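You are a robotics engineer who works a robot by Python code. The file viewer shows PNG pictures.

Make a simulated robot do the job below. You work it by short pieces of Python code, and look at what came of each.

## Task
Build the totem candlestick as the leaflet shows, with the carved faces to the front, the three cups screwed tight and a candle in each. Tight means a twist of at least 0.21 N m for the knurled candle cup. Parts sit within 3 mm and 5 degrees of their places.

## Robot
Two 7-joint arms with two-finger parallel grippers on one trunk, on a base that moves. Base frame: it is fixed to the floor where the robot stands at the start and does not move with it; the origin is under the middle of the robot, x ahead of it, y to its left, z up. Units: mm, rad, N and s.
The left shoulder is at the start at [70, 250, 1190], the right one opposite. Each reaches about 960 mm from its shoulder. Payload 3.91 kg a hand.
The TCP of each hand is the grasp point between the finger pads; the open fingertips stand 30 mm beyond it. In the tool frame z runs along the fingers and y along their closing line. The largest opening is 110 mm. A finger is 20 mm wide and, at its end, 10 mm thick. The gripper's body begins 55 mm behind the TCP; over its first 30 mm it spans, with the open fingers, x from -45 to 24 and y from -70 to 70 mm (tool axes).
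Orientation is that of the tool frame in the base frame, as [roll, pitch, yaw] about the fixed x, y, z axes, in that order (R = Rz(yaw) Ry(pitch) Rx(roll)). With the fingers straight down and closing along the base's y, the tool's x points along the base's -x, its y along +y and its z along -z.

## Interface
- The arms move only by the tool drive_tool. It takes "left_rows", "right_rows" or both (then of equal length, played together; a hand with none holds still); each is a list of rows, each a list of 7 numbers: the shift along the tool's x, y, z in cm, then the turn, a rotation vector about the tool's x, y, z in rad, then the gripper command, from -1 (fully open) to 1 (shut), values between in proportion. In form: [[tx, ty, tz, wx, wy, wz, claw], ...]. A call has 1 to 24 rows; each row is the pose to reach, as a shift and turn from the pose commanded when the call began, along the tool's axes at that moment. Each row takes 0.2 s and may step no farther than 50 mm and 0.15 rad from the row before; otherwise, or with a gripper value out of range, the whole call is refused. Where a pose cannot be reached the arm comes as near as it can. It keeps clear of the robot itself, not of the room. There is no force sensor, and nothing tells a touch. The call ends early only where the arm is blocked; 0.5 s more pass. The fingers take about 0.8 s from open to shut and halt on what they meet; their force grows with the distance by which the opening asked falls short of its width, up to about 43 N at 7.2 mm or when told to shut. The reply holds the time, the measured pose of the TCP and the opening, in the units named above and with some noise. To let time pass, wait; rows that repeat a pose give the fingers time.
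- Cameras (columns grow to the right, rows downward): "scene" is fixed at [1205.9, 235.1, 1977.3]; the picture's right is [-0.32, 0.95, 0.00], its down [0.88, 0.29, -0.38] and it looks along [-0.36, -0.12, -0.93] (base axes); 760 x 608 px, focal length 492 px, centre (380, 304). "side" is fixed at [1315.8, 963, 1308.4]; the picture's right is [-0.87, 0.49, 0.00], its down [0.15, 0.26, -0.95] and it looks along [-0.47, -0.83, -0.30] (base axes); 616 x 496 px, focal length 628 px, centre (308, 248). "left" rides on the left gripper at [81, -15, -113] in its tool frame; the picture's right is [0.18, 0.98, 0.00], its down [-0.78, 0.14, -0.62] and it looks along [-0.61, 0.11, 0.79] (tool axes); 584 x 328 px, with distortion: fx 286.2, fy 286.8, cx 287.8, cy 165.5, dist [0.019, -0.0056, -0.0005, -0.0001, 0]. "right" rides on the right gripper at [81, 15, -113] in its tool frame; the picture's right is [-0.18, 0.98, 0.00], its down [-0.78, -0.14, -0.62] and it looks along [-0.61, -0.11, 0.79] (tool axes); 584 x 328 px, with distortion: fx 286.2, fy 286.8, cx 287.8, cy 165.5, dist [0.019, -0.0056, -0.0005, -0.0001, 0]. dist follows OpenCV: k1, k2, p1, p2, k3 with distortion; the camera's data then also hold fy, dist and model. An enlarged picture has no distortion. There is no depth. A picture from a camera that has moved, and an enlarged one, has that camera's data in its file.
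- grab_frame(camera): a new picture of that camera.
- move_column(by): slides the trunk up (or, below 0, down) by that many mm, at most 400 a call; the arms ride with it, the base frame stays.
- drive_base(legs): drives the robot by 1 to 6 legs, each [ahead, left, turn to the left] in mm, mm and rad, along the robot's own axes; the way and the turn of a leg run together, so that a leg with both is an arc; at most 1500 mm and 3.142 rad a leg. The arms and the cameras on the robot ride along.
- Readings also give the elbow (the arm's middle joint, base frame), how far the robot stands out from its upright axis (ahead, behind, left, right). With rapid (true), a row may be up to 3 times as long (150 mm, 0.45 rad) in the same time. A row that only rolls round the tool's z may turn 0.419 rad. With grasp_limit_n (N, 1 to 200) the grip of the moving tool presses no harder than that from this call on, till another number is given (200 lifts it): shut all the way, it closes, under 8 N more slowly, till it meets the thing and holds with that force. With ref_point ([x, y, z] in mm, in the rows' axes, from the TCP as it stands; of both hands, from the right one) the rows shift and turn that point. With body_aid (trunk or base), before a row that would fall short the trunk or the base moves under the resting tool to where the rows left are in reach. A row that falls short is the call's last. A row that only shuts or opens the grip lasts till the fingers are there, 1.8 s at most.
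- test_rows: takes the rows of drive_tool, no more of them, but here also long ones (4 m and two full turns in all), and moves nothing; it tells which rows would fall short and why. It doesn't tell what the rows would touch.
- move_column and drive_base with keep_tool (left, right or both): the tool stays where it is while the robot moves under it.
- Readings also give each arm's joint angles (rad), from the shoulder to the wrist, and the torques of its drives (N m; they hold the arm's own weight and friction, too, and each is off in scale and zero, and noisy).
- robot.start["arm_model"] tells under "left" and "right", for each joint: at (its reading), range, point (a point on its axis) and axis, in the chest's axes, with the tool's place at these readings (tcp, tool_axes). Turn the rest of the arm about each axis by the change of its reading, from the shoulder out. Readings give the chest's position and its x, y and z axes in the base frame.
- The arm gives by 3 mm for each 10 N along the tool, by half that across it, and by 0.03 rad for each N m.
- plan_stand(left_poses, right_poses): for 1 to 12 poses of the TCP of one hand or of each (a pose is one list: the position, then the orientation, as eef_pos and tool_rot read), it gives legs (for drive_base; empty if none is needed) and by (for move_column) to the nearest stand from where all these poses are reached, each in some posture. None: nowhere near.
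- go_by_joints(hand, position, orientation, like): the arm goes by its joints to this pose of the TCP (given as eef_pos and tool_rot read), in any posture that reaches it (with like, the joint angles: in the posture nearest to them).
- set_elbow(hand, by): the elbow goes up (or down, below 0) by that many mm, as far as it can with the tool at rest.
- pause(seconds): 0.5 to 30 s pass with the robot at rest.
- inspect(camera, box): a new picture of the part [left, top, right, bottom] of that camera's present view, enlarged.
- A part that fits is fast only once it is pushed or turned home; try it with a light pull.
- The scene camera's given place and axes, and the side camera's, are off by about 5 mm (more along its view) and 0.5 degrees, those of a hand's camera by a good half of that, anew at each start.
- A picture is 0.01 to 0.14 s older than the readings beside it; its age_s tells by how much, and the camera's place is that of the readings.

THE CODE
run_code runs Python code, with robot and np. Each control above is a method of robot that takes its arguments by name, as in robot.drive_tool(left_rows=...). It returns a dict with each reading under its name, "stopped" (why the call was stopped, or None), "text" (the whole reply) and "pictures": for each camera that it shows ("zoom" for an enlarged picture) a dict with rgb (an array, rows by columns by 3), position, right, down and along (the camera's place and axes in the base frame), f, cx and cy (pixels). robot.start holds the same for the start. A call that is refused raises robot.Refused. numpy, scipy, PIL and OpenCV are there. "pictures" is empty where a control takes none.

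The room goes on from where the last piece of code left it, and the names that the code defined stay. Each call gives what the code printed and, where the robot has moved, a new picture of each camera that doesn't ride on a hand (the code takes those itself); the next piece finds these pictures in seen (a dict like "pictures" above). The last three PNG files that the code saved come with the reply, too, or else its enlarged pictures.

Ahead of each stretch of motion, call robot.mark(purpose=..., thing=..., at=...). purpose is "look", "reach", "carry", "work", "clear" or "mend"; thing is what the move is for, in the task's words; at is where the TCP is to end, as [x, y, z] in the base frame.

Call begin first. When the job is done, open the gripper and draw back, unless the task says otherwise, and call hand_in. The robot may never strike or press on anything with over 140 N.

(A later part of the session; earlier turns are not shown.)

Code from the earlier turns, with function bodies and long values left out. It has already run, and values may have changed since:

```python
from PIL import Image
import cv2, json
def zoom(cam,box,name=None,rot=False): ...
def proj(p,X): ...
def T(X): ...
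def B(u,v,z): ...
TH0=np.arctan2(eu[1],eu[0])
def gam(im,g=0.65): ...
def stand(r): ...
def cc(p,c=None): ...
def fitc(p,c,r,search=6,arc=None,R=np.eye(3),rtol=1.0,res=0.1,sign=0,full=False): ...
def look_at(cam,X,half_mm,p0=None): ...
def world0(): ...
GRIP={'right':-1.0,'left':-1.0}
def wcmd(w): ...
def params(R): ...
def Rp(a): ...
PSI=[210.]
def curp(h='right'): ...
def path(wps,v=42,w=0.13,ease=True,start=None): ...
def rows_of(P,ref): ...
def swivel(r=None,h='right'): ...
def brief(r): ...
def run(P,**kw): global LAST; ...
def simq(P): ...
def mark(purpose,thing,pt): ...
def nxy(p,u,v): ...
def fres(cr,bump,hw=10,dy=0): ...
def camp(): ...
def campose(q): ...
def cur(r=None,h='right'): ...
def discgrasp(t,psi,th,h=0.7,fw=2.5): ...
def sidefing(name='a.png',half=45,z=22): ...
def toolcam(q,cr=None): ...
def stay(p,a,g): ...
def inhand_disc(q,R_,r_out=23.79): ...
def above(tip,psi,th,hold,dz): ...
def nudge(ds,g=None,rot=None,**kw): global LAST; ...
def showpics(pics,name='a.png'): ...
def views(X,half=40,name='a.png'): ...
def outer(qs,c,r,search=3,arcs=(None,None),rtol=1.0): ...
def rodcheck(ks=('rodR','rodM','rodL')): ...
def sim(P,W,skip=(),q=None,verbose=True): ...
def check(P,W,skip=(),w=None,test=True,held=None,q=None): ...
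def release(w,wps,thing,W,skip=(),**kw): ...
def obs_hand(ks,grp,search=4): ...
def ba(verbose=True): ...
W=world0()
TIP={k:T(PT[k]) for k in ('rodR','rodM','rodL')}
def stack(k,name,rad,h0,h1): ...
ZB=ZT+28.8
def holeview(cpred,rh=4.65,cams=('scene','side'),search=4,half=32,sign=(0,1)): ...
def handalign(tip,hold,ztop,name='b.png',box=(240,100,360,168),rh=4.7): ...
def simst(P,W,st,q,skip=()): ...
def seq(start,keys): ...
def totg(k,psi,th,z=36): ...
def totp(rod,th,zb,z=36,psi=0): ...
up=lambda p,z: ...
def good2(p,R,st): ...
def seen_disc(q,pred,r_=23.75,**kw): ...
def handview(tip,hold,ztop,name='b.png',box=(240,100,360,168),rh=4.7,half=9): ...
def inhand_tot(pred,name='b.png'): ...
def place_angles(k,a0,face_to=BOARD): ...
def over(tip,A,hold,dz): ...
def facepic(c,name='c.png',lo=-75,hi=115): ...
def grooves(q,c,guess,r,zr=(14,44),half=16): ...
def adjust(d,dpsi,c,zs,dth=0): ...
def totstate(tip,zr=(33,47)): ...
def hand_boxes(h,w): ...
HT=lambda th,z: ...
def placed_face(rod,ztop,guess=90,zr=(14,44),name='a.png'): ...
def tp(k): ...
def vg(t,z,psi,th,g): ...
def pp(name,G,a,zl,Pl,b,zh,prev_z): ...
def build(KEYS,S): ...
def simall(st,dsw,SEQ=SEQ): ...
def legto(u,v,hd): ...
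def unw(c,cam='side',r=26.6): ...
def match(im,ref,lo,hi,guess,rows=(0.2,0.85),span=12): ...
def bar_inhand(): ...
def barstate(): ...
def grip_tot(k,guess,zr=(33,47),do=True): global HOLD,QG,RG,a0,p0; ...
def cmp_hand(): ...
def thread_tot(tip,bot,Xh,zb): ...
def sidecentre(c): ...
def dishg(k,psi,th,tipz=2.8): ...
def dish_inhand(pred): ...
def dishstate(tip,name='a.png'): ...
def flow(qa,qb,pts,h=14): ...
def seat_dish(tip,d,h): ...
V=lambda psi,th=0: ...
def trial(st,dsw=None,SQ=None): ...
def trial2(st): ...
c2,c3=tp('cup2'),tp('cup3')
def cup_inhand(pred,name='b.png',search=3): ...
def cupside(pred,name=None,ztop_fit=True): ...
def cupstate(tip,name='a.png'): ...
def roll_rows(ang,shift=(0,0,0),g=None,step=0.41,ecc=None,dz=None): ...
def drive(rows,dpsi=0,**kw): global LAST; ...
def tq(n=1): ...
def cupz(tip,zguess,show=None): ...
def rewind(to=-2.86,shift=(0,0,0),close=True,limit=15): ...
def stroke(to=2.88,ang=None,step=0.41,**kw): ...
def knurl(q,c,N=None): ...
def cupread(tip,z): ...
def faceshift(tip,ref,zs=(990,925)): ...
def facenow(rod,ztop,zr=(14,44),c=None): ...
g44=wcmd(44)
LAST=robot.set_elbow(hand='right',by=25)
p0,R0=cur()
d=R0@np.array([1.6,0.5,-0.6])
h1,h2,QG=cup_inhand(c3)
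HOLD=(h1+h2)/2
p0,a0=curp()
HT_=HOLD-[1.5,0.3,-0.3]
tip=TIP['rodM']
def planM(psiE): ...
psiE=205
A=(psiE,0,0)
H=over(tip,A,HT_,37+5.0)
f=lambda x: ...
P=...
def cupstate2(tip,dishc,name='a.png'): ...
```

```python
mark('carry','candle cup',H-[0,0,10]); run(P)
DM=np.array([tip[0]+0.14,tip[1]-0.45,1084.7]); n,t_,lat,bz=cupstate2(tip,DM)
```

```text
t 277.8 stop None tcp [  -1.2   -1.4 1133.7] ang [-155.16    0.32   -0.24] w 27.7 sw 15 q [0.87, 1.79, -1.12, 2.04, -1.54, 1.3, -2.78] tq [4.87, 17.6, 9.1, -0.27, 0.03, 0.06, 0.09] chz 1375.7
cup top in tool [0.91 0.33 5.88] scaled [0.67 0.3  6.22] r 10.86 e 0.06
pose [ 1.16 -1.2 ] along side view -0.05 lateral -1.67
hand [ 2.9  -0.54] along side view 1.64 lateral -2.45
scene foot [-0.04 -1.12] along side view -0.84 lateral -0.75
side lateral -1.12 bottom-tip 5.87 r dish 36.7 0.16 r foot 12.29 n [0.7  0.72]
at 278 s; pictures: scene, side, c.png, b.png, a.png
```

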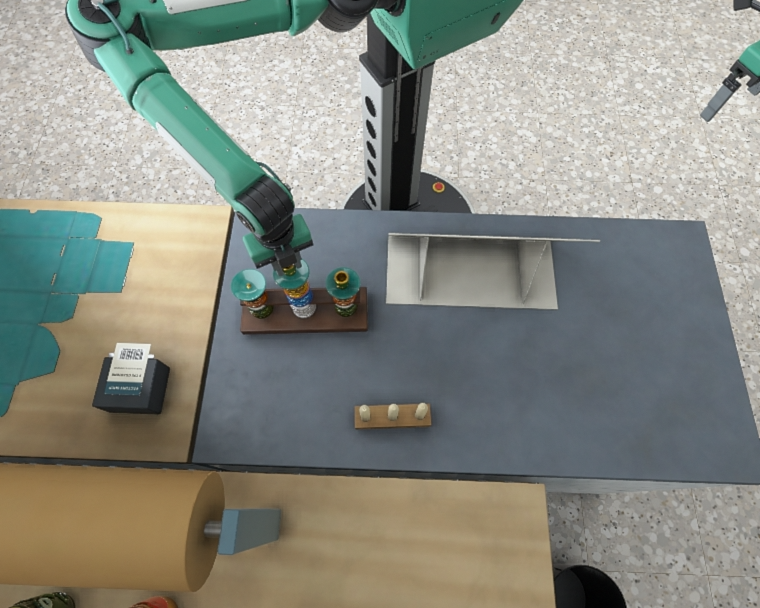

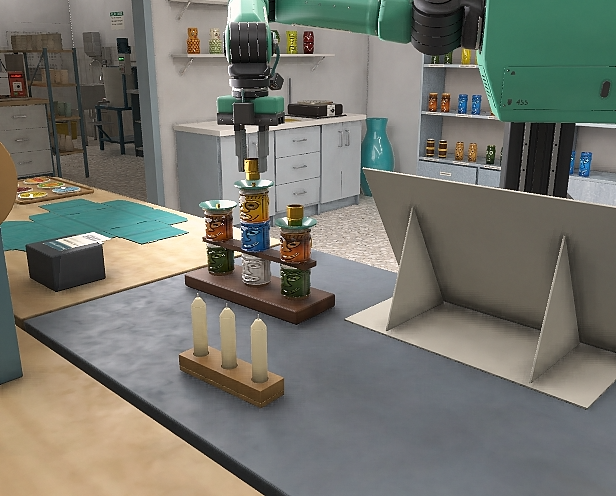

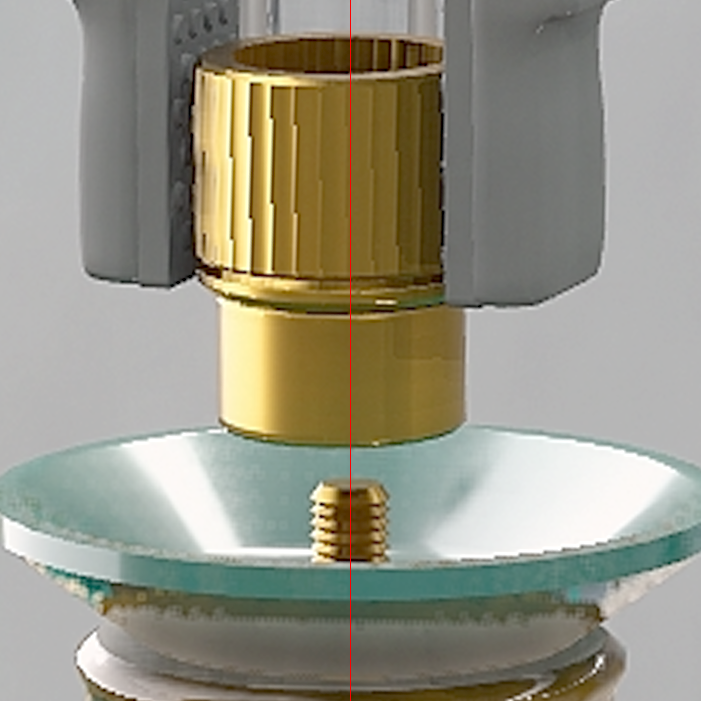

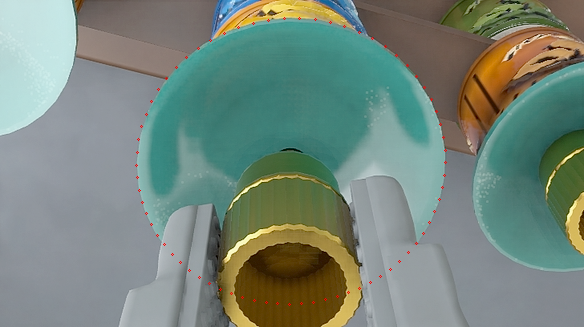

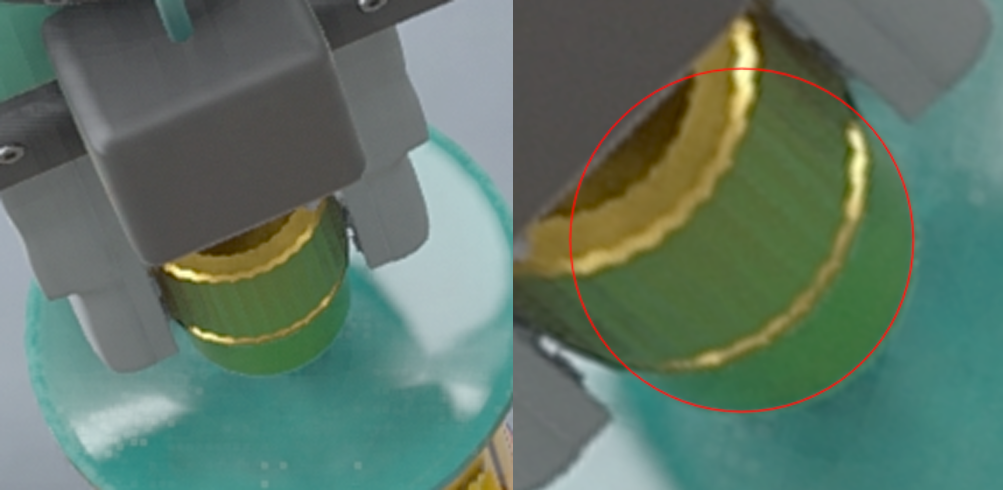

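```python
SM=look_at('side',B(tip[0],tip[1],990),95)
nudge([[0.05,1.1,-z] for z in (3.0,5.5,8.0,10.5,12.2)])
print(cupz(tip,1117,'c.png')); p1,R1=cur(); _=cup_inhand(p1+R1@HOLD)
```

```text
t 279.1 stop None tcp [-2.5000e+00 -1.0000e+00  1.1226e+03] ang [-155.31    0.32   -0.2 ] w 27.7 sw 15 q [0.85, 1.78, -1.13, 2.03, -1.56, 1.27, -2.77] tq [4.66, 16.26, 8.78, -1.06, -0.3, -0.81, 0.03] chz 1374.9
(-0.13, -5.42)
cup top in tool [1.12 0.35 5.88] scaled [1.22 0.36 5.73] r 10.9 e 0.069
at 279 s; pictures: scene, side, c.png, b.png
```

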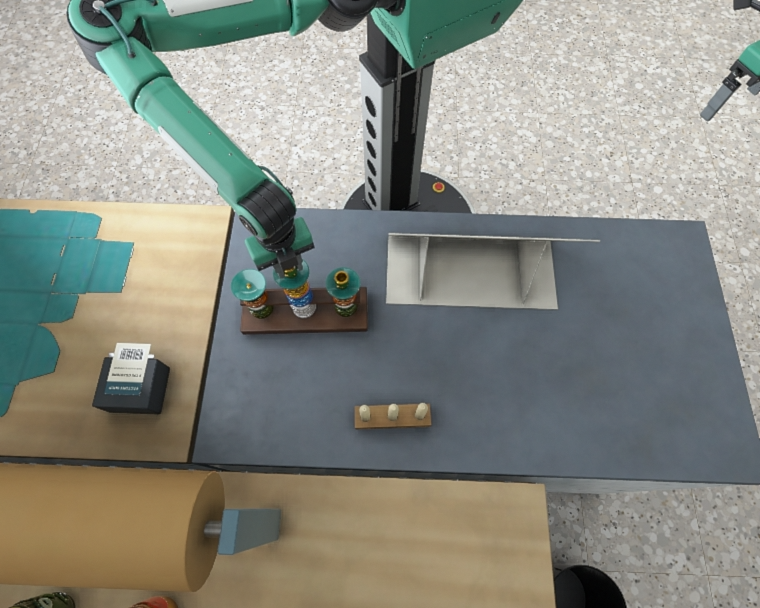

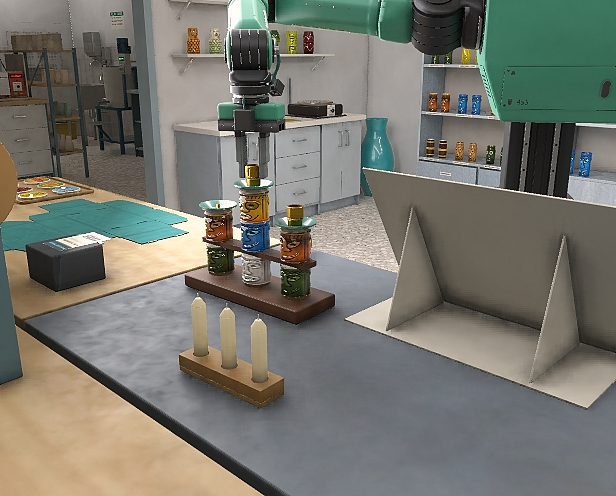

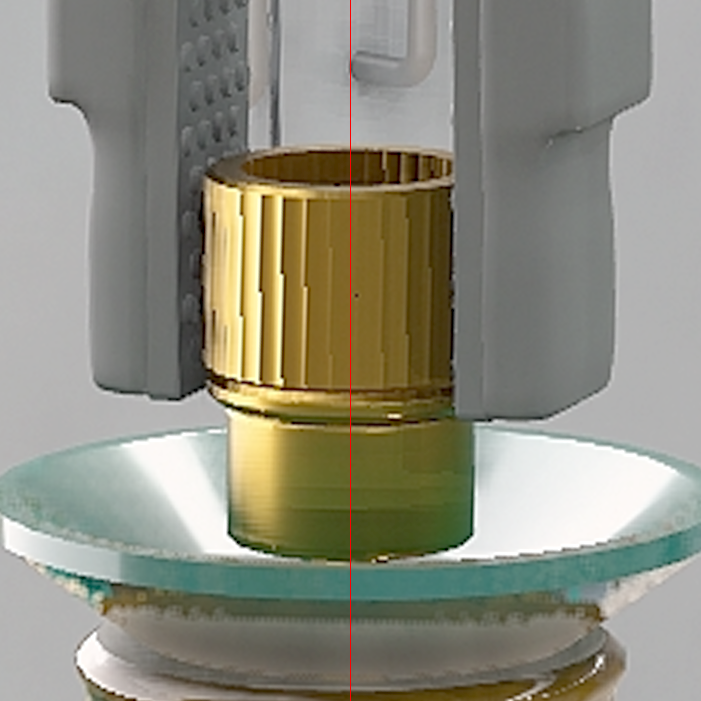

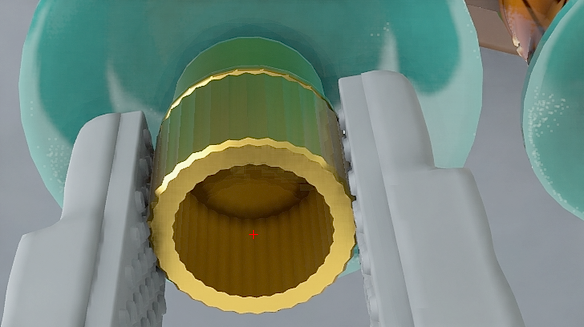

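```python
def run_down(tip,z0,nst=4,first=True):
    global TOT
    bz=z0
    for i in range(nst):
        if i or not first:
            rewind(limit=20); zc=tip[2]+37+bz; h1,h2,q=cup_inhand(up(tip,zc),None); e=(h2-[1.5,0.3,0])[:2]*0.7
        else: e=ECC
        j=LAST['right_joint angles'][6]; ang=2.88-j
        drive(roll_rows(ang,(0,0,-1.25*ang/2/np.pi),ecc=e if np.linalg.norm(e)<1.2 else None),-np.degrees(ang),grasp_limit_n=20); TOT+=ang
        exp=bz-1.25*ang/2/np.pi; lat,b=cupz(tip,tip[2]+37+exp,'c.png'); print('   stroke',i,'turns %.2f'%(TOT/2/np.pi),'expected %.2f'%exp,'seen',lat,b,'tq7',LAST['right_joint torques'][6])
        bz=exp
        if abs(b-exp)>0.5 or LAST['right_joint torques'][6]>0.22: print('CHECK'); break
    return bz
TOT=0; ECC=np.array([-0.35,0]); mark('work','candle cup',up(tip,1117.5))
bz=run_down(tip,-5.42); rodcheck(('rodR',)); print(faceshift(tip,SM,zs=(1045,990,925)))
```

```text
t 282.3 stop None tcp [-1.6000e+00 -6.0000e-01  1.1206e+03] ang [-1.1887e+02 -1.5000e-01 -4.0000e-02] w 27.7 sw 16 q [0.85, 1.78, -1.14, 2.03, -1.57, 1.25, 2.88] tq [5.05, 16.93, 9.81, -1.94, -0.86, -0.97, 0.1] chz 1378.3
   stroke 0 turns 0.90 expected -6.54 seen -0.43 -6.54 tq7 0.1
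t 287.1 stop None tcp [-5.0000e-01 -2.0000e-01  1.1192e+03] ang [-149.53    0.16   -0.51] w 27.9 sw 16 q [0.81, 1.78, -1.1, 2.03, -1.55, 1.26, -2.87] tq [5.42, 18.79, 9.51, -1.41, -0.73, 0.12, 0.09] chz 1371.7
cup top in tool [2.92 0.47 4.01] scaled [2.61 0.42 4.46] r 10.85 e 0.068
t 290.7 stop None tcp [-1.5000e+00  6.0000e-01  1.1191e+03] ang [-119.51   -0.14   -0.2 ] w 27.8 sw 16 q [0.83, 1.78, -1.12, 2.04, -1.57, 1.25, 2.89] tq [5.08, 19.72, 9.25, -1.57, -0.92, -0.16, 0.09] chz 1374.8
   stroke 1 turns 1.81 expected -7.69 seen -0.19 -7.71 tq7 0.09
t 295.7 stop None tcp [-1.3000e+00 -2.0000e-01  1.1189e+03] ang [-1.4991e+02  5.0000e-02 -2.0000e-01] w 28.1 sw 16 q [0.86, 1.78, -1.15, 2.03, -1.57, 1.26, -2.86] tq [4.18, 17.52, 7.79, 0.14, 0.17, 0.41, 0.09] chz 1376.3
cup top in tool [2.54 0.38 4.89] scaled [2.34 0.35 5.17] r 10.86 e 0.065
t 298.9 stop None tcp [-1.7000e+00  2.0000e-01  1.1188e+03] ang [-1.189e+02 -9.000e-02 -7.000e-02] w 27.8 sw 16 q [0.84, 1.78, -1.14, 2.03, -1.57, 1.25, 2.88] tq [4.54, 16.87, 9.08, -1.02, -0.44, -0.19, 0.11] chz 1377.6
   stroke 2 turns 2.73 expected -8.83 seen -0.75 -8.87 tq7 0.11
t 303.7 stop None tcp [  -2.1   -1.3 1117.7] ang [-149.29    0.19   -0.39] w 28.2 sw 16 q [0.82, 1.78, -1.12, 2.03, -1.56, 1.25, -2.87] tq [4.62, 17.27, 9.06, -1.03, -0.16, -0.35, 0.05] chz 1373.9
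cup top in tool [1.43 0.42 4.75] scaled [1.39 0.41 4.8 ] r 10.89 e 0.063
t 307.4 stop None tcp [-2.3000e+00 -4.0000e-01  1.1159e+03] ang [-1.1949e+02 -0.0000e+00 -1.1000e-01] w 28.1 sw 16 q [0.86, 1.77, -1.17, 2.03, -1.58, 1.25, 2.9] tq [5.3, 15.93, 10.24, -0.36, -0.08, -0.92, 0.13] chz 1378.7
   stroke 3 turns 3.64 expected -9.97 seen -0.17 -9.99 tq7 0.13
{'rodR': [[0.0, -0.36, 0.85], [0.0, 0.0, 0.8]]}
[(-0.09, 0.0, 0.98), (0.0, 0.0, 0.99), (-0.09, 0.0, 0.99)]
at 307 s; pictures: scene, side, c.png
```

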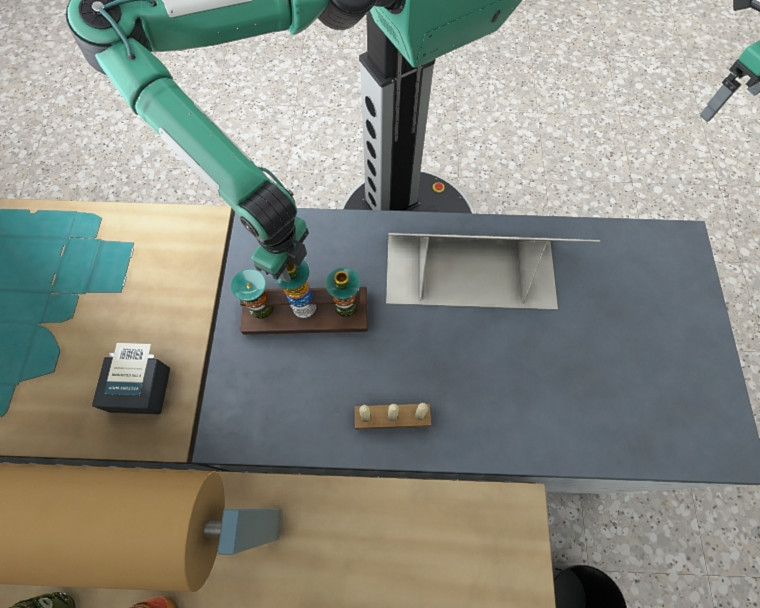

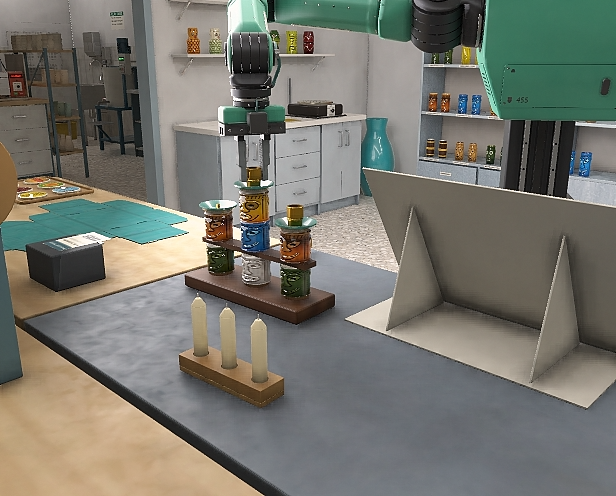

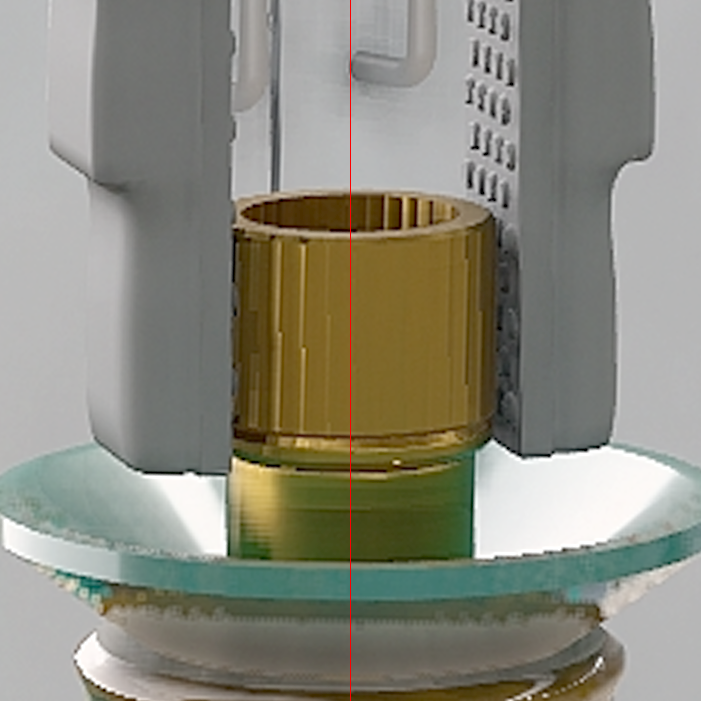

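```python
def tighten(tip,ref,zs,first=2.3,to=-2.86,half=95):
    rewind(to=to,limit=200); cupread(tip,tip[2]+27)
    a=first
    while LAST['right_joint angles'][6]+a<2.9:
        drive(roll_rows(a,(0,0,-0.15*a),step=0.39 if a>1 else 0.15),-np.degrees(a)); cupread(tip,tip[2]+26.5); fs=faceshift(tip,ref,zs); print('   faces',fs)
        if LAST['right_joint torques'][6]>0.43 or max(abs(f[0]) for f in fs)>0.7: break
        a=0.3
tighten(tip,SM,(1045,990,925))
LAST=robot.pause(seconds=0.5); cupread(tip,tip[2]+26.5); rodcheck(('rodR',)); print(cupz(tip,tip[2]+26.5,'c.png'))
q=look_at('side',B(tip[0],tip[1],990),95); Image.fromarray(np.hstack([SM['rgb'],q['rgb']])).save('a.png')
```

```text
t 311.7 stop None tcp [-1.300e+00  2.000e-01  1.117e+03] ang [-149.34    0.36   -0.37] w 27.9 sw 17 q [0.81, 1.78, -1.11, 2.03, -1.57, 1.25, -2.87] tq [4.83, 17.94, 8.15, -0.37, 0.12, -0.08, 0.06] chz 1376.3
   j7 -2.869 tq7 0.06 knurl (36, -1.55, 0.104) cup [1.98 0.37 5.3 ] side (-0.13, -9.97)
t 313.3 stop None tcp [  -2.2   -1.9 1115.8] ang [79.12  0.14 -0.09] w 27.9 sw 17 q [0.83, 1.78, -1.14, 2.03, -1.58, 1.24, -0.57] tq [4.8, 16.47, 9.3, -0.26, 0.13, -0.82, 0.19] chz 1378.2
   j7 -0.572 tq7 0.19 knurl (36, -1.43, 0.108) cup [2.43 0.37 4.54] side (3.27, -10.42)
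   faces [(-0.09, 0.19, 0.96), (-0.09, 0.09, 0.97), (-0.09, 0.0, 0.99)]
t 314.1 stop None tcp [  -2.8   -1.6 1116. ] ang [ 6.188e+01 -1.000e-01  2.000e-02] w 27.9 sw 17 q [0.82, 1.78, -1.13, 2.03, -1.58, 1.24, -0.27] tq [5.04, 16.01, 9.95, -1.19, -0.26, -1.15, 0.18] chz 1378.2
   j7 -0.269 tq7 0.18 knurl (36, -1.44, 0.104) cup [2.16 0.32 4.77] side (-0.53, -10.46)
   faces [(-0.19, 0.19, 0.96), (-0.09, 0.09, 0.97), (-0.09, 0.0, 0.99)]
t 314.8 stop None tcp [  -2.7   -1.6 1115.7] ang [44.76 -0.2  -0.  ] w 27.9 sw 17 q [0.81, 1.78, -1.12, 2.03, -1.58, 1.24, 0.03] tq [5.43, 16.81, 10.44, -1.14, -0.36, -1.25, 0.21] chz 1378.2
   j7 0.031 tq7 0.21 knurl (36, -1.42, 0.104) cup [2.3  0.35 4.48] side (-0.04, -10.49)
   faces [(-0.28, 0.28, 0.96), (-0.19, 0.19, 0.97), (0.0, 0.09, 0.99)]
t 315.5 stop None tcp [-2.8000e+00 -3.0000e-01  1.1167e+03] ang [27.68 -0.31  0.08] w 27.9 sw 16 q [0.82, 1.78, -1.12, 2.03, -1.57, 1.25, 0.33] tq [5.62, 16.86, 10.43, -1.34, -0.07, -1.14, 0.12] chz 1375.3
   j7 0.326 tq7 0.12 knurl (36, -1.48, 0.106) cup [1.64 0.26 5.4 ] side (-0.14, -10.56)
   faces [(-0.37, 0.28, 0.96), (-0.19, 0.19, 0.97), (-0.09, 0.09, 0.98)]
t 316.3 stop None tcp [-2.9000e+00 -3.0000e-01  1.1168e+03] ang [10.49 -0.45 -0.04] w 27.9 sw 16 q [0.8, 1.78, -1.11, 2.03, -1.57, 1.25, 0.63] tq [5.45, 16.72, 10.52, -1.37, -0.26, -1.13, 0.28] chz 1375.3
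   j7 0.627 tq7 0.28 knurl (36, -1.53, 0.106) cup [1.52 0.25 5.51] side (-3.28, -10.77)
   faces [(-0.47, 0.28, 0.97), (-0.28, 0.19, 0.97), (-0.09, 0.09, 0.99)]
t 317.0 stop None tcp [-2.7000e+00 -2.0000e-01  1.1169e+03] ang [-6.58 -0.45  0.04] w 27.9 sw 17 q [0.8, 1.78, -1.1, 2.03, -1.56, 1.25, 0.92] tq [5.53, 17.37, 10.5, -1.05, -0.65, -1.44, 0.32] chz 1375.3
   j7 0.923 tq7 0.32 knurl (36, -1.51, 0.107) cup [1.38 0.23 5.68] side (-2.46, -10.72)
   faces [(-0.56, 0.28, 0.97), (-0.28, 0.19, 0.97), (-0.09, 0.09, 0.99)]
t 317.7 stop None tcp [-3.2000e+00  2.0000e-01  1.1163e+03] ang [-23.52  -0.64  -0.03] w 27.9 sw 17 q [0.79, 1.78, -1.09, 2.03, -1.56, 1.24, 1.22] tq [5.51, 17.66, 10.46, -0.99, -0.35, -0.95, 0.34] chz 1375.3
   j7 1.216 tq7 0.34 knurl (36, -1.56, 0.105) cup [1.78 0.3  5.05] side (-2.51, -10.99)
   faces [(-0.65, 0.28, 0.97), (-0.37, 0.19, 0.97), (-0.09, 0.09, 0.99)]
t 318.4 stop None tcp [-3.0000e+00 -3.0000e-01  1.1166e+03] ang [-40.83  -0.62   0.07] w 27.9 sw 17 q [0.78, 1.78, -1.09, 2.03, -1.56, 1.24, 1.52] tq [5.13, 19.56, 9.82, -1.71, -0.41, -0.52, 0.34] chz 1375.3
   j7 1.515 tq7 0.34 knurl (36, -1.57, 0.105) cup [1.57 0.26 5.33] side (2.79, -11.41)
   faces [(-0.75, 0.37, 0.97), (-0.47, 0.19, 0.97), (-0.09, 0.09, 0.99)]
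   j7 1.522 tq7 0.22 knurl (36, -1.56, 0.104) cup [1.96 0.32 4.77] side (1.51, -8.71)
{'rodR': [[0.0, -0.36, 0.87], [0.0, 0.0, 0.8]]}
(1.54, -8.73)
at 319 s; pictures: scene, side, c.png, a.png
```

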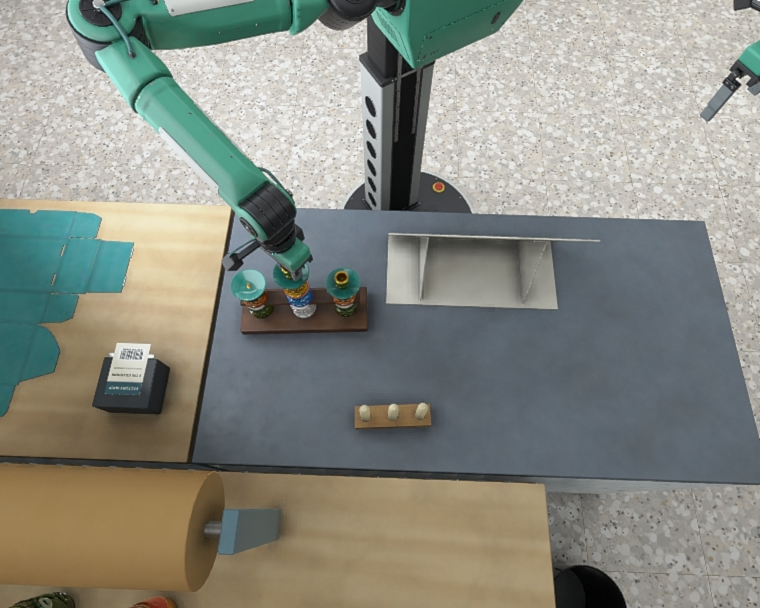

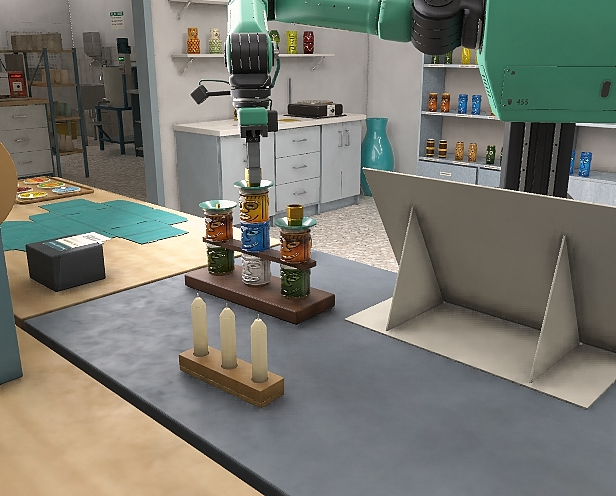

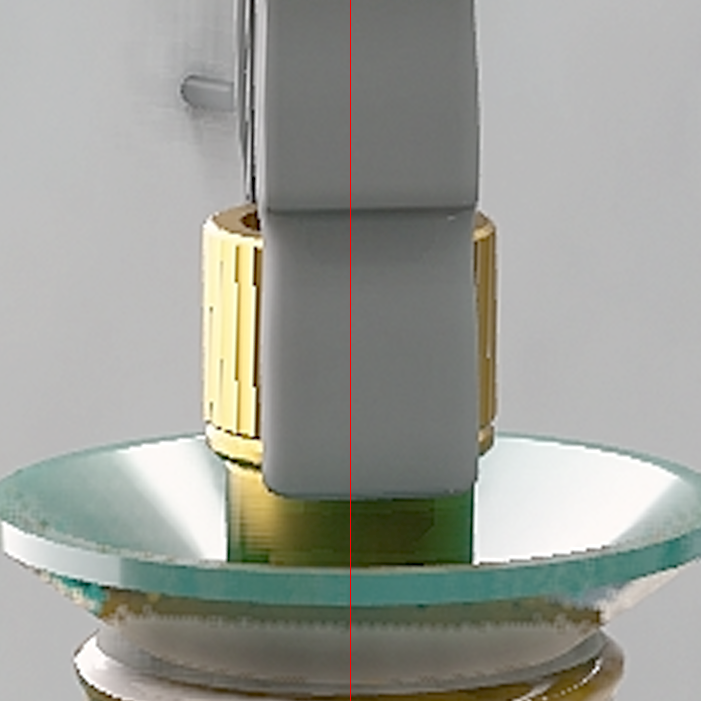

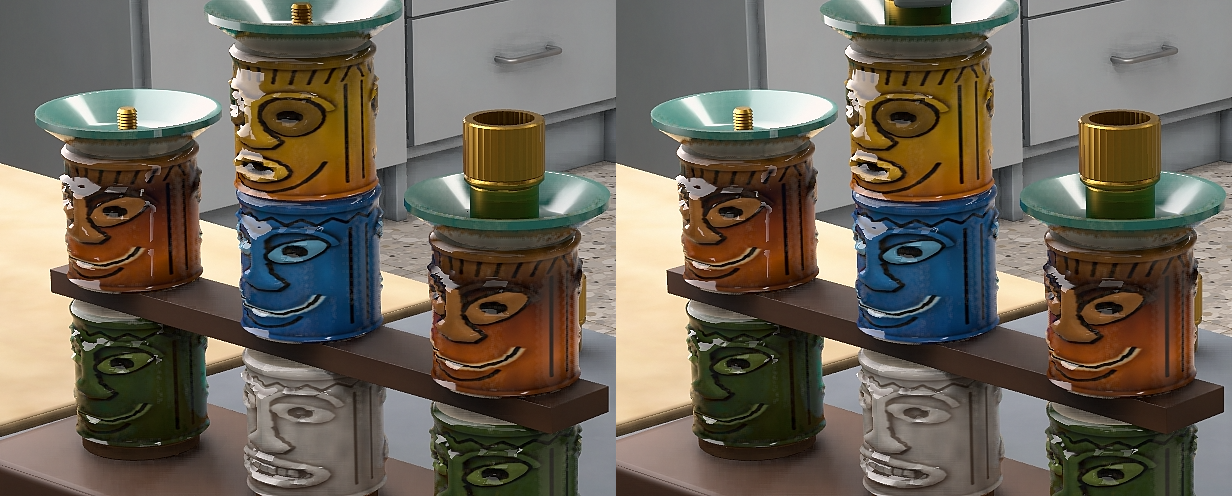

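```python
def allfaces():
    o={}
    for nm,rod,z,zr in (('yellow','rodM',181,(33,47)),('blue','rodM',126,(20,44)),('white','rodM',61,(20,44)),('brownL','rodL',126,(25,44)),('greenL','rodL',61,(20,44)),('brownR','rodR',126,(25,44)),('greenR','rodR',61,(20,44))):
        o[nm]=float(facenow(rod,ZB+z,zr)[1])
    print(o); return o
af=allfaces()
if min(af['yellow'],af['blue'])>-2.0:
    for a in (0.35,0.35,0.35,0.3):
        drive(roll_rows(a,(0,0,-0.15*a),step=0.2),-np.degrees(a)); cupread(tip,tip[2]+26.2); fs=faceshift(tip,SM,(1045,990,925)); print('   faces',fs)
        if LAST['right_joint torques'][6]>0.47 or max(abs(f[0]) for f in fs)>1.3: break
    allfaces()
q=look_at('side',B(tip[0],tip[1],990),95); Image.fromarray(np.hstack([SM['rgb'],q['rgb']])).save('a.png')
```

```text
{'yellow': -1.3, 'blue': 1.3, 'white': 3.2, 'brownL': 0.3, 'greenL': -0.0, 'brownR': 2.8, 'greenR': 3.2}
t 319.6 stop None tcp [-1.9000e+00 -1.0000e+00  1.1164e+03] ang [-60.46  -0.49  -0.09] w 28.7 sw 17 q [0.81, 1.78, -1.11, 2.03, -1.56, 1.24, 1.86] tq [5.12, 16.38, 9.82, -0.24, 0.5, -0.79, 0.5] chz 1374.9
   j7 1.857 tq7 0.5 knurl (36, -1.67, 0.104) cup [-0.1   0.22  5.42] side (2.44, -10.82)
   faces [(-0.94, 0.37, 0.98), (-0.56, 0.28, 0.97), (-0.09, 0.09, 0.99)]
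{'yellow': -1.4, 'blue': 1.2, 'white': 3.2, 'brownL': 0.3, 'greenL': -0.1, 'brownR': 2.8, 'greenR': 3.2}
at 320 s; pictures: scene, side, a.png
```

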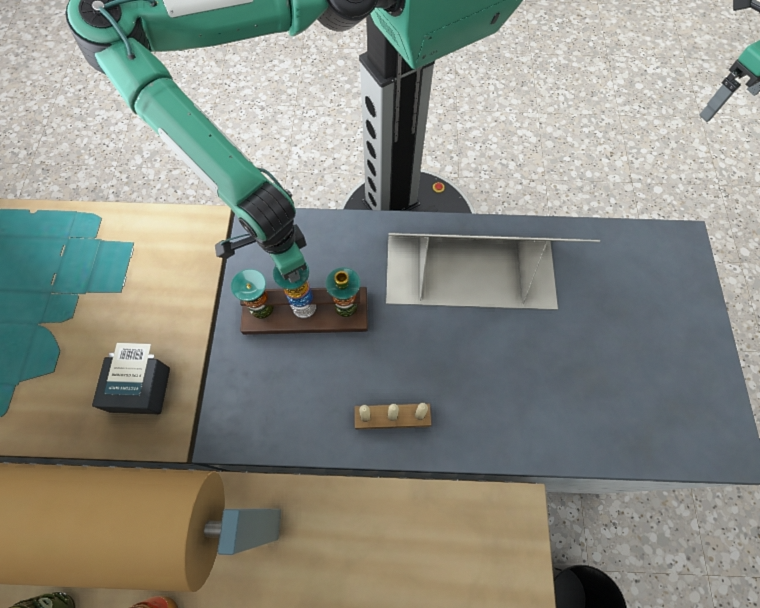

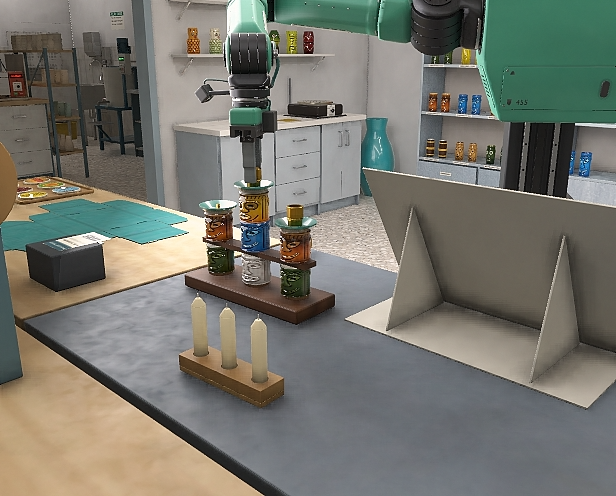

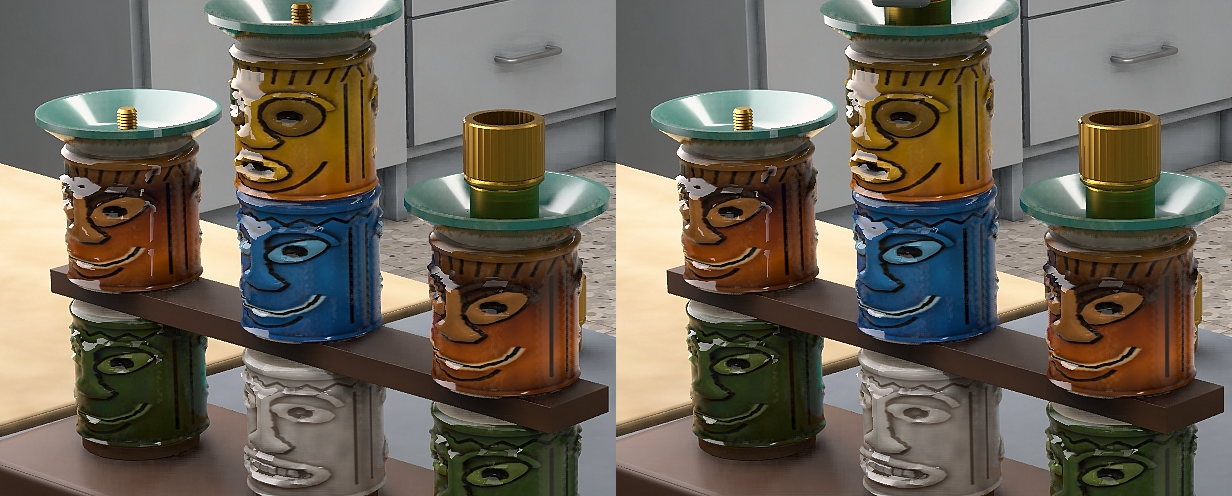

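```python
LAST=robot.pause(seconds=0.5); cupread(tip,tip[2]+26.2)
W['cupM']=('c',TIP['rodM'][0],TIP['rodM'][1],15,1074,1111.5)
p0,a0=curp(); a0[0]=(a0[0]+180)%360-180; PSI[0]=a0[0]; print(a0,stand(LAST))
c1=tp('cup1')
for psi in (-60,-20,30):
    Ag=(psi,0,0); G=up(c1,904.3); f=lambda x:(a0[0]+x*(psi-a0[0]),0,0)
    wps=[(p0+[-2,-1,22],f(0.02),g44),(np.array([-35,-14,1158]),f(0.15),g44),(np.array([-150,-62,1110]),f(0.5),g44),(G+[14,6,85],f(0.92),g44),(G+[0,0,28],Ag,g44),(G,Ag,g44)]
    g0=GRIP['right']; GRIP['right']=g44; P=path(wps); GRIP['right']=g0
    q=check(P,W,skip=('cup1',))
```

```text
j7 1.859 tq7 0.55 knurl (36, -1.86, 0.103) cup [-0.06  0.31  5.41] side (2.87, -10.73)
[-60.49388452  -0.47976058  -0.10327035] (np.float64(-603.6380862451455), np.float64(302.6804599479431), np.float64(29.81570601963987), np.float64(1374.8))
12 rows; hand clearance 4.3 cupM at row 0; [4, 16, 32, 50, 82, 108, 127, 144, 154, 143, 102, 88]
arm clearance (np.float64(171.5), 'cupM', 0) joint margin (np.float64(0.12), 4, 6) max step 0.18 err 0.0001 min q6 0.52 end q [1.03, 1.91, -2.34, 2.18, -2.53, 0.52, 2.35] elbow [-327. -267. 1424.]
every row is in reach
12 rows; hand clearance 4.3 cupM at row 0; [4, 16, 30, 49, 82, 108, 127, 151, 148, 143, 102, 88]
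arm clearance (np.float64(171.5), 'cupM', 0) joint margin (np.float64(0.12), 4, 6) max step 0.18 err 0.0001 min q6 0.51 end q [0.98, 1.89, -2.31, 2.18, -2.55, 0.51, 1.69] elbow [-320. -265. 1426.]
every row is in reach
15 rows; hand clearance 4.4 cupM at row 0; [4, 13, 15, 27, 42, 67, 96, 121, 129, 124, 125, 132, 130, 102, 88]
arm clearance (np.float64(171.1), 'cupM', 0) joint margin (np.float64(0.12), 4, 8) max step 0.18 err 0.0001 min q6 0.49 end q [0.93, 1.88, -2.27, 2.18, -2.58, 0.49, 0.85] elbow [-312. -263. 1428.]
every row is in reach
at 320 s; pictures: scene, side, 1212_zoom.png, 1213_zoom.png
```

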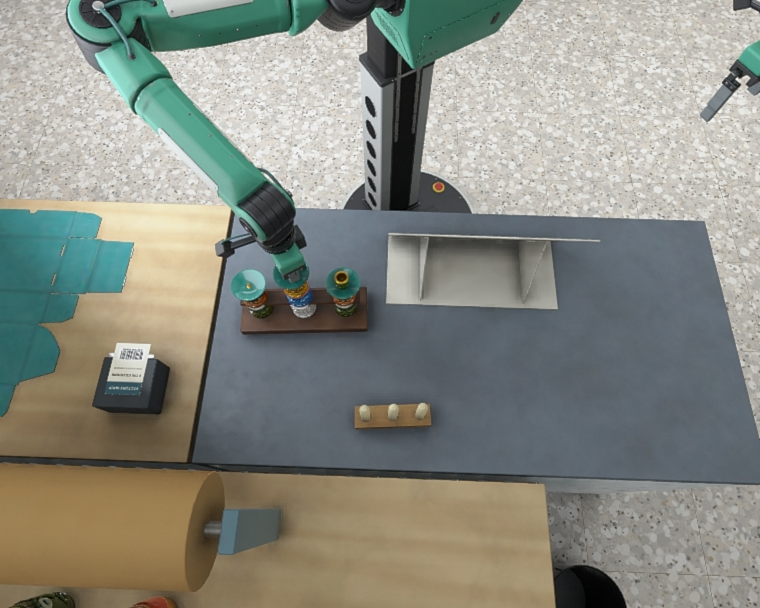

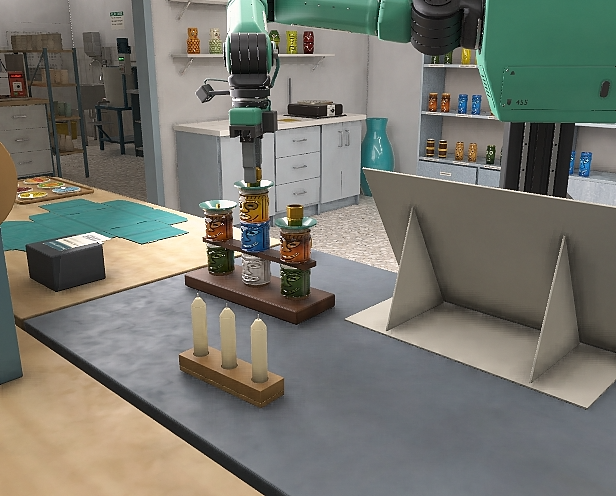

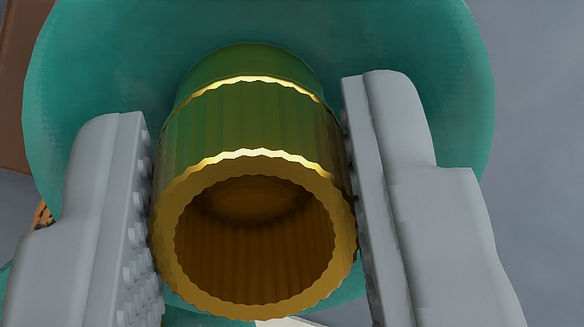

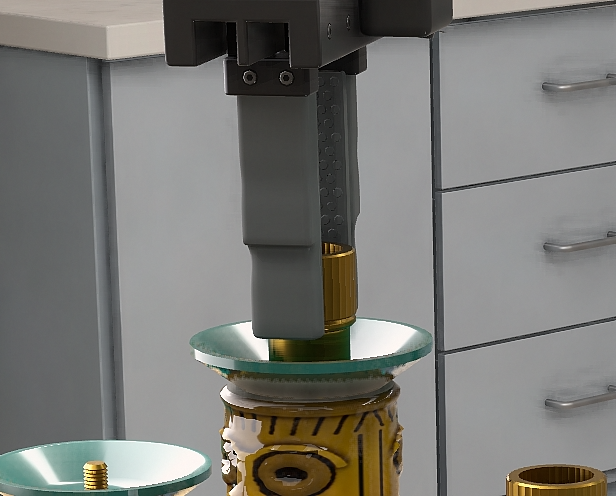

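```python
psi=55; Ag=(psi,0,0); G=up(c1,904.6)+[-0.6,-0.6,0]; f=lambda x:(a0[0]+x*(psi-a0[0]),0,0); g48=wcmd(48)
wps=[(p0+[-1,0,24],f(0.02),g48),(np.array([-30,-12,1160]),f(0.14),g48),(np.array([-150,-62,1110]),f(0.52),g48),(G+[14,6,85],f(0.93),g48),(G+[0,0,28],Ag,g48),(G,Ag,g48)]
g0=GRIP['right']; GRIP['right']=g48; P=path(wps,w=0.143); GRIP['right']=g0
q=check(P,W,skip=('cup1',))
mark('clear','candle cup',P[1][0]); run([(p0,Rp(a0),g48,a0[0])])
mark('reach','candle cup',G); run(P)
h1,h2,q=cup_inhand(c1,search=5); views(up(tip,1100),45,'a.png'); print(cupz(tip,tip[2]+26.2))
```

```text
17 rows; hand clearance 8.0 cupM at row 0; [8, 14, 18, 17, 35, 46, 69, 95, 118, 116, 118, 118, 120, 130, 143, 102, 88]
arm clearance (np.float64(171.3), 'cupM', 0) joint margin (np.float64(0.12), 4, 10) max step 0.18 err 0.0001 min q6 0.49 end q [0.92, 1.88, -2.26, 2.18, -2.58, 0.49, 0.43] elbow [-310. -262. 1429.]
every row is in reach
t 320.9 stop None tcp [-1.3000e+00  3.0000e-01  1.1172e+03] ang [-61.46  -0.56  -0.13] w 48.1 sw 17 q [0.81, 1.78, -1.11, 2.03, -1.56, 1.25, 1.88] tq [4.38, 18.27, 8.48, -0.48, -0.17, -0.01, 0.09] chz 1374.6
t 324.7 stop None tcp [-271.8 -112.   903.4] ang [ 5.497e+01  1.000e-02 -2.000e-01] w 48.1 sw 69 q [0.94, 1.9, -2.28, 2.18, -2.59, 0.48, 0.41] tq [-2.06, 15.04, 1.83, 2.94, -0.02, 0.05, 0.03] chz 1372.9
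cup top in tool [ 3.8  -2.14  5.59] scaled [ 3.97 -2.11  5.33] r 10.91 e 0.067
(-0.88, -10.75)
at 325 s; pictures: scene, side, b.png, a.png
```

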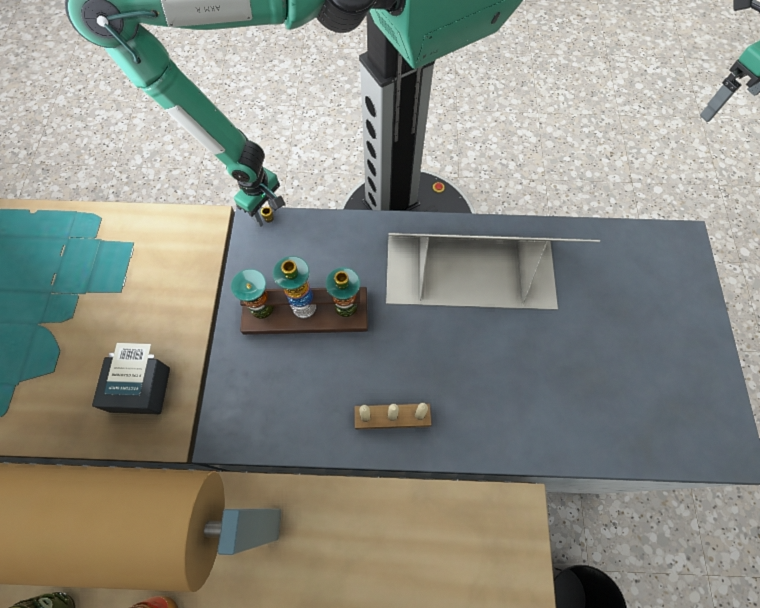

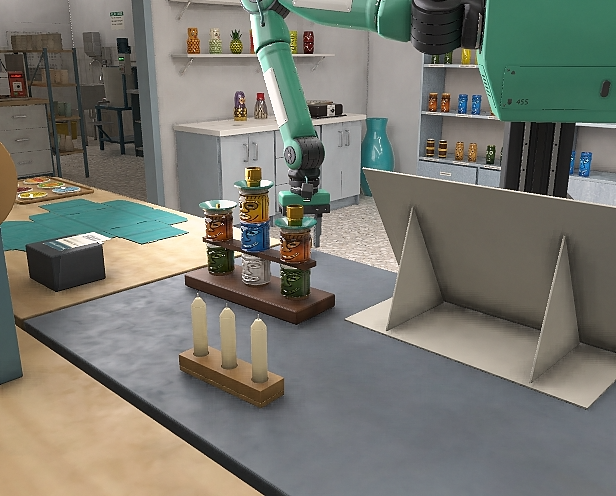

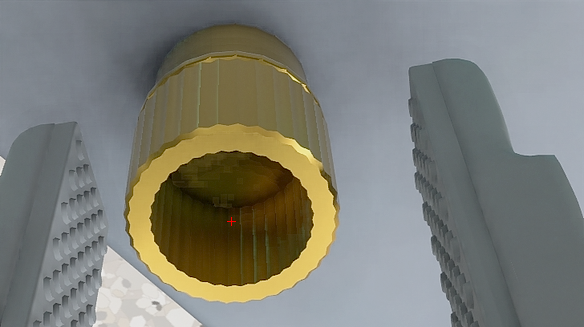

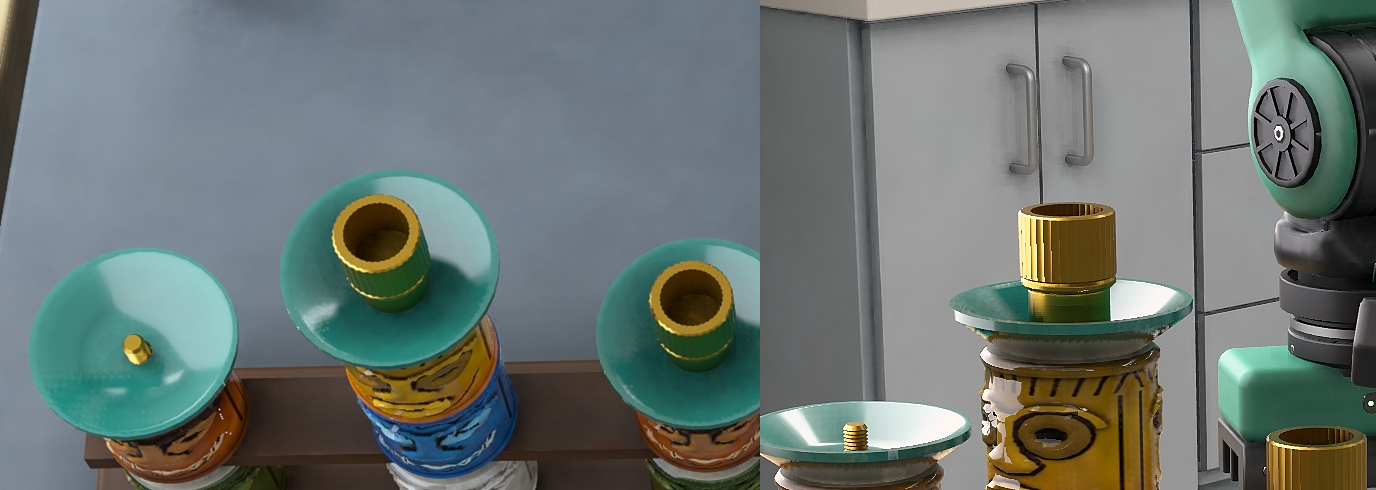

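```python
p0,R0=cur(); d=R0@np.array([2.1,-2.4,-0.4])
nudge([d,d],g=[wcmd(39),1.0],grasp_limit_n=25)
h1,h2,QG=cup_inhand(c1); HOLD=(h1+h2)/2; p0,a0=curp(); RG=Rp(a0); HT_=HOLD-[1.5,0.3,-0.3]
W.pop('cup1',None); tip=TIP['rodR']
psiE=188; A=(psiE,0,0); H=over(tip,A,HT_,37+5.0); f=lambda x:(a0[0]+x*(psiE-a0[0]),0,0)
P=path([(p0+[2,0,30],f(0.03),None),(np.array([-215,-108,1020]),f(0.3),None),(np.array([-85,-103,H[2]+14]),f(0.72),None),(H+[-16,0,6],f(0.94),None),(H,A,None)],v=40,w=0.143)
q=check(P,W,held=(HT_,14.5,-37,0),w=28)
```

```text
t 325.9 stop None tcp [-272.1 -108.3  904.4] ang [ 5.501e+01 -9.000e-02  3.000e-02] w 27.7 sw 69 q [0.94, 1.89, -2.28, 2.18, -2.58, 0.48, 0.41] tq [-1.72, 13.63, 1.75, 2.15, -0.17, -0.23, 0.04] chz 1372.9
cup top in tool [1.02 0.25 6.62] scaled [1.31 0.29 6.21] r 10.93 e 0.066
18 rows; hand clearance 18.6 dishR at row 17; [109, 142, 152, 142, 134, 123, 113, 107, 92, 75, 60, 48, 39, 32, 28, 25, 21, 18]
held clearance (np.float64(4.885918879926749), 'dishR') [201, 195, 188, 180, 172, 157, 141, 123, 104, 84, 65, 48, 32, 18, 15, 12, 7, 4]
arm clearance (np.float64(132.6), 'cupM', 17) joint margin (np.float64(0.2), 4, 3) max step 0.27 err 0.0001 min q6 0.35 end q [0.25, 1.97, -0.95, 1.88, -1.33, 0.84, -2.78] elbow [-256. -217. 1511.]
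every row is in reach
at 326 s; pictures: scene, side, b.png
```

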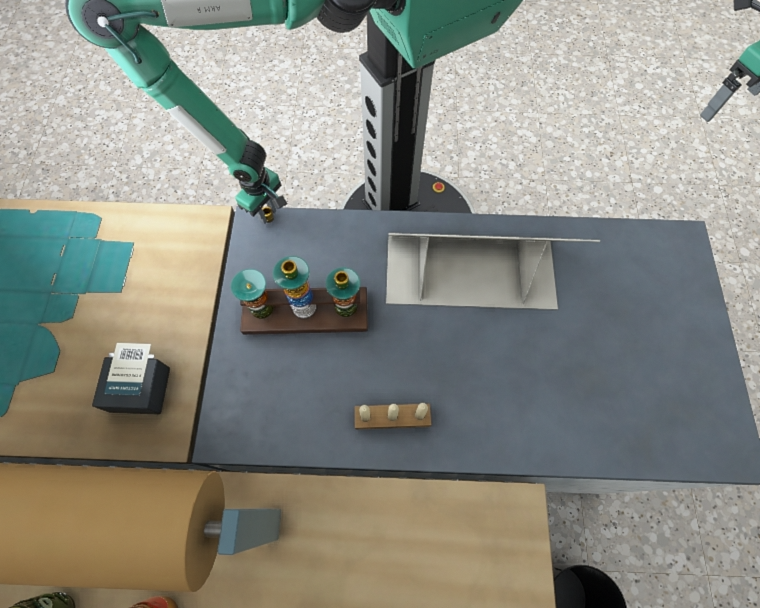

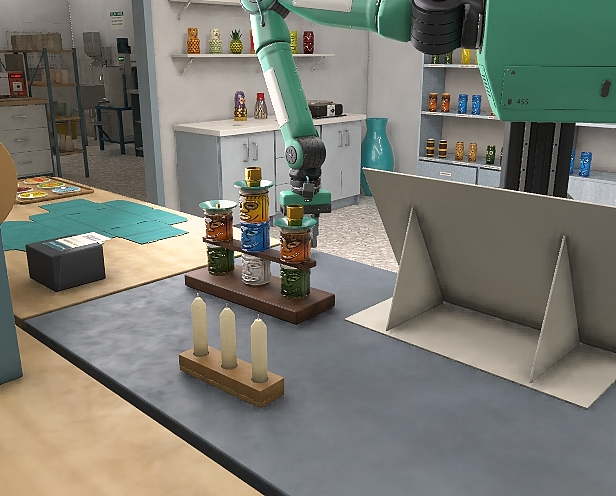

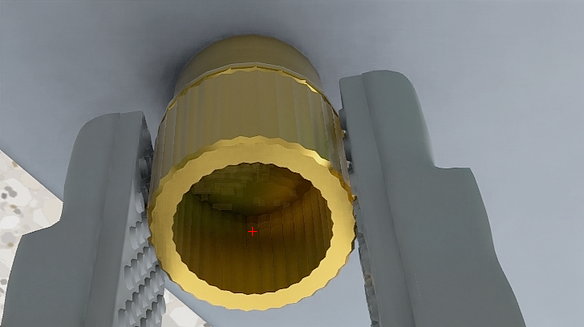

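```python
mark('carry','candle cup',H-[0,0,10]); run(P)
DR=np.array([tip[0]-0.1,tip[1]+0.11,1029.7]); n,t_,lat,bz=cupstate2(tip,DR)
```

```text
t 329.9 stop None tcp [-1.0000e+00 -9.9700e+01  1.0775e+03] ang [-1.7173e+02  7.0000e-02  8.0000e-02] w 0.0 sw 41 q [0.3, 1.96, -0.98, 1.89, -1.35, 0.86, -2.78] tq [4.21, 26.04, 6.96, -1.99, -0.24, 0.0, 0.09] chz 1373.9
cup top in tool [1.65 4.1  6.41] scaled [-2.15  3.73 11.95] r 10.4 e 0.227
pose [0.52 0.41] along side view 0.65 lateral -0.13
hand [2.23 5.24] along side view 5.41 lateral 1.76
scene foot [ 1.14 -1.18] along side view -0.14 lateral -1.64
side lateral 3.81 bottom-tip 5.92 r dish 36.94 0.16 r foot 11.64 n [0.66 0.75]
at 330 s; pictures: scene, side, c.png, b.png, a.png
```

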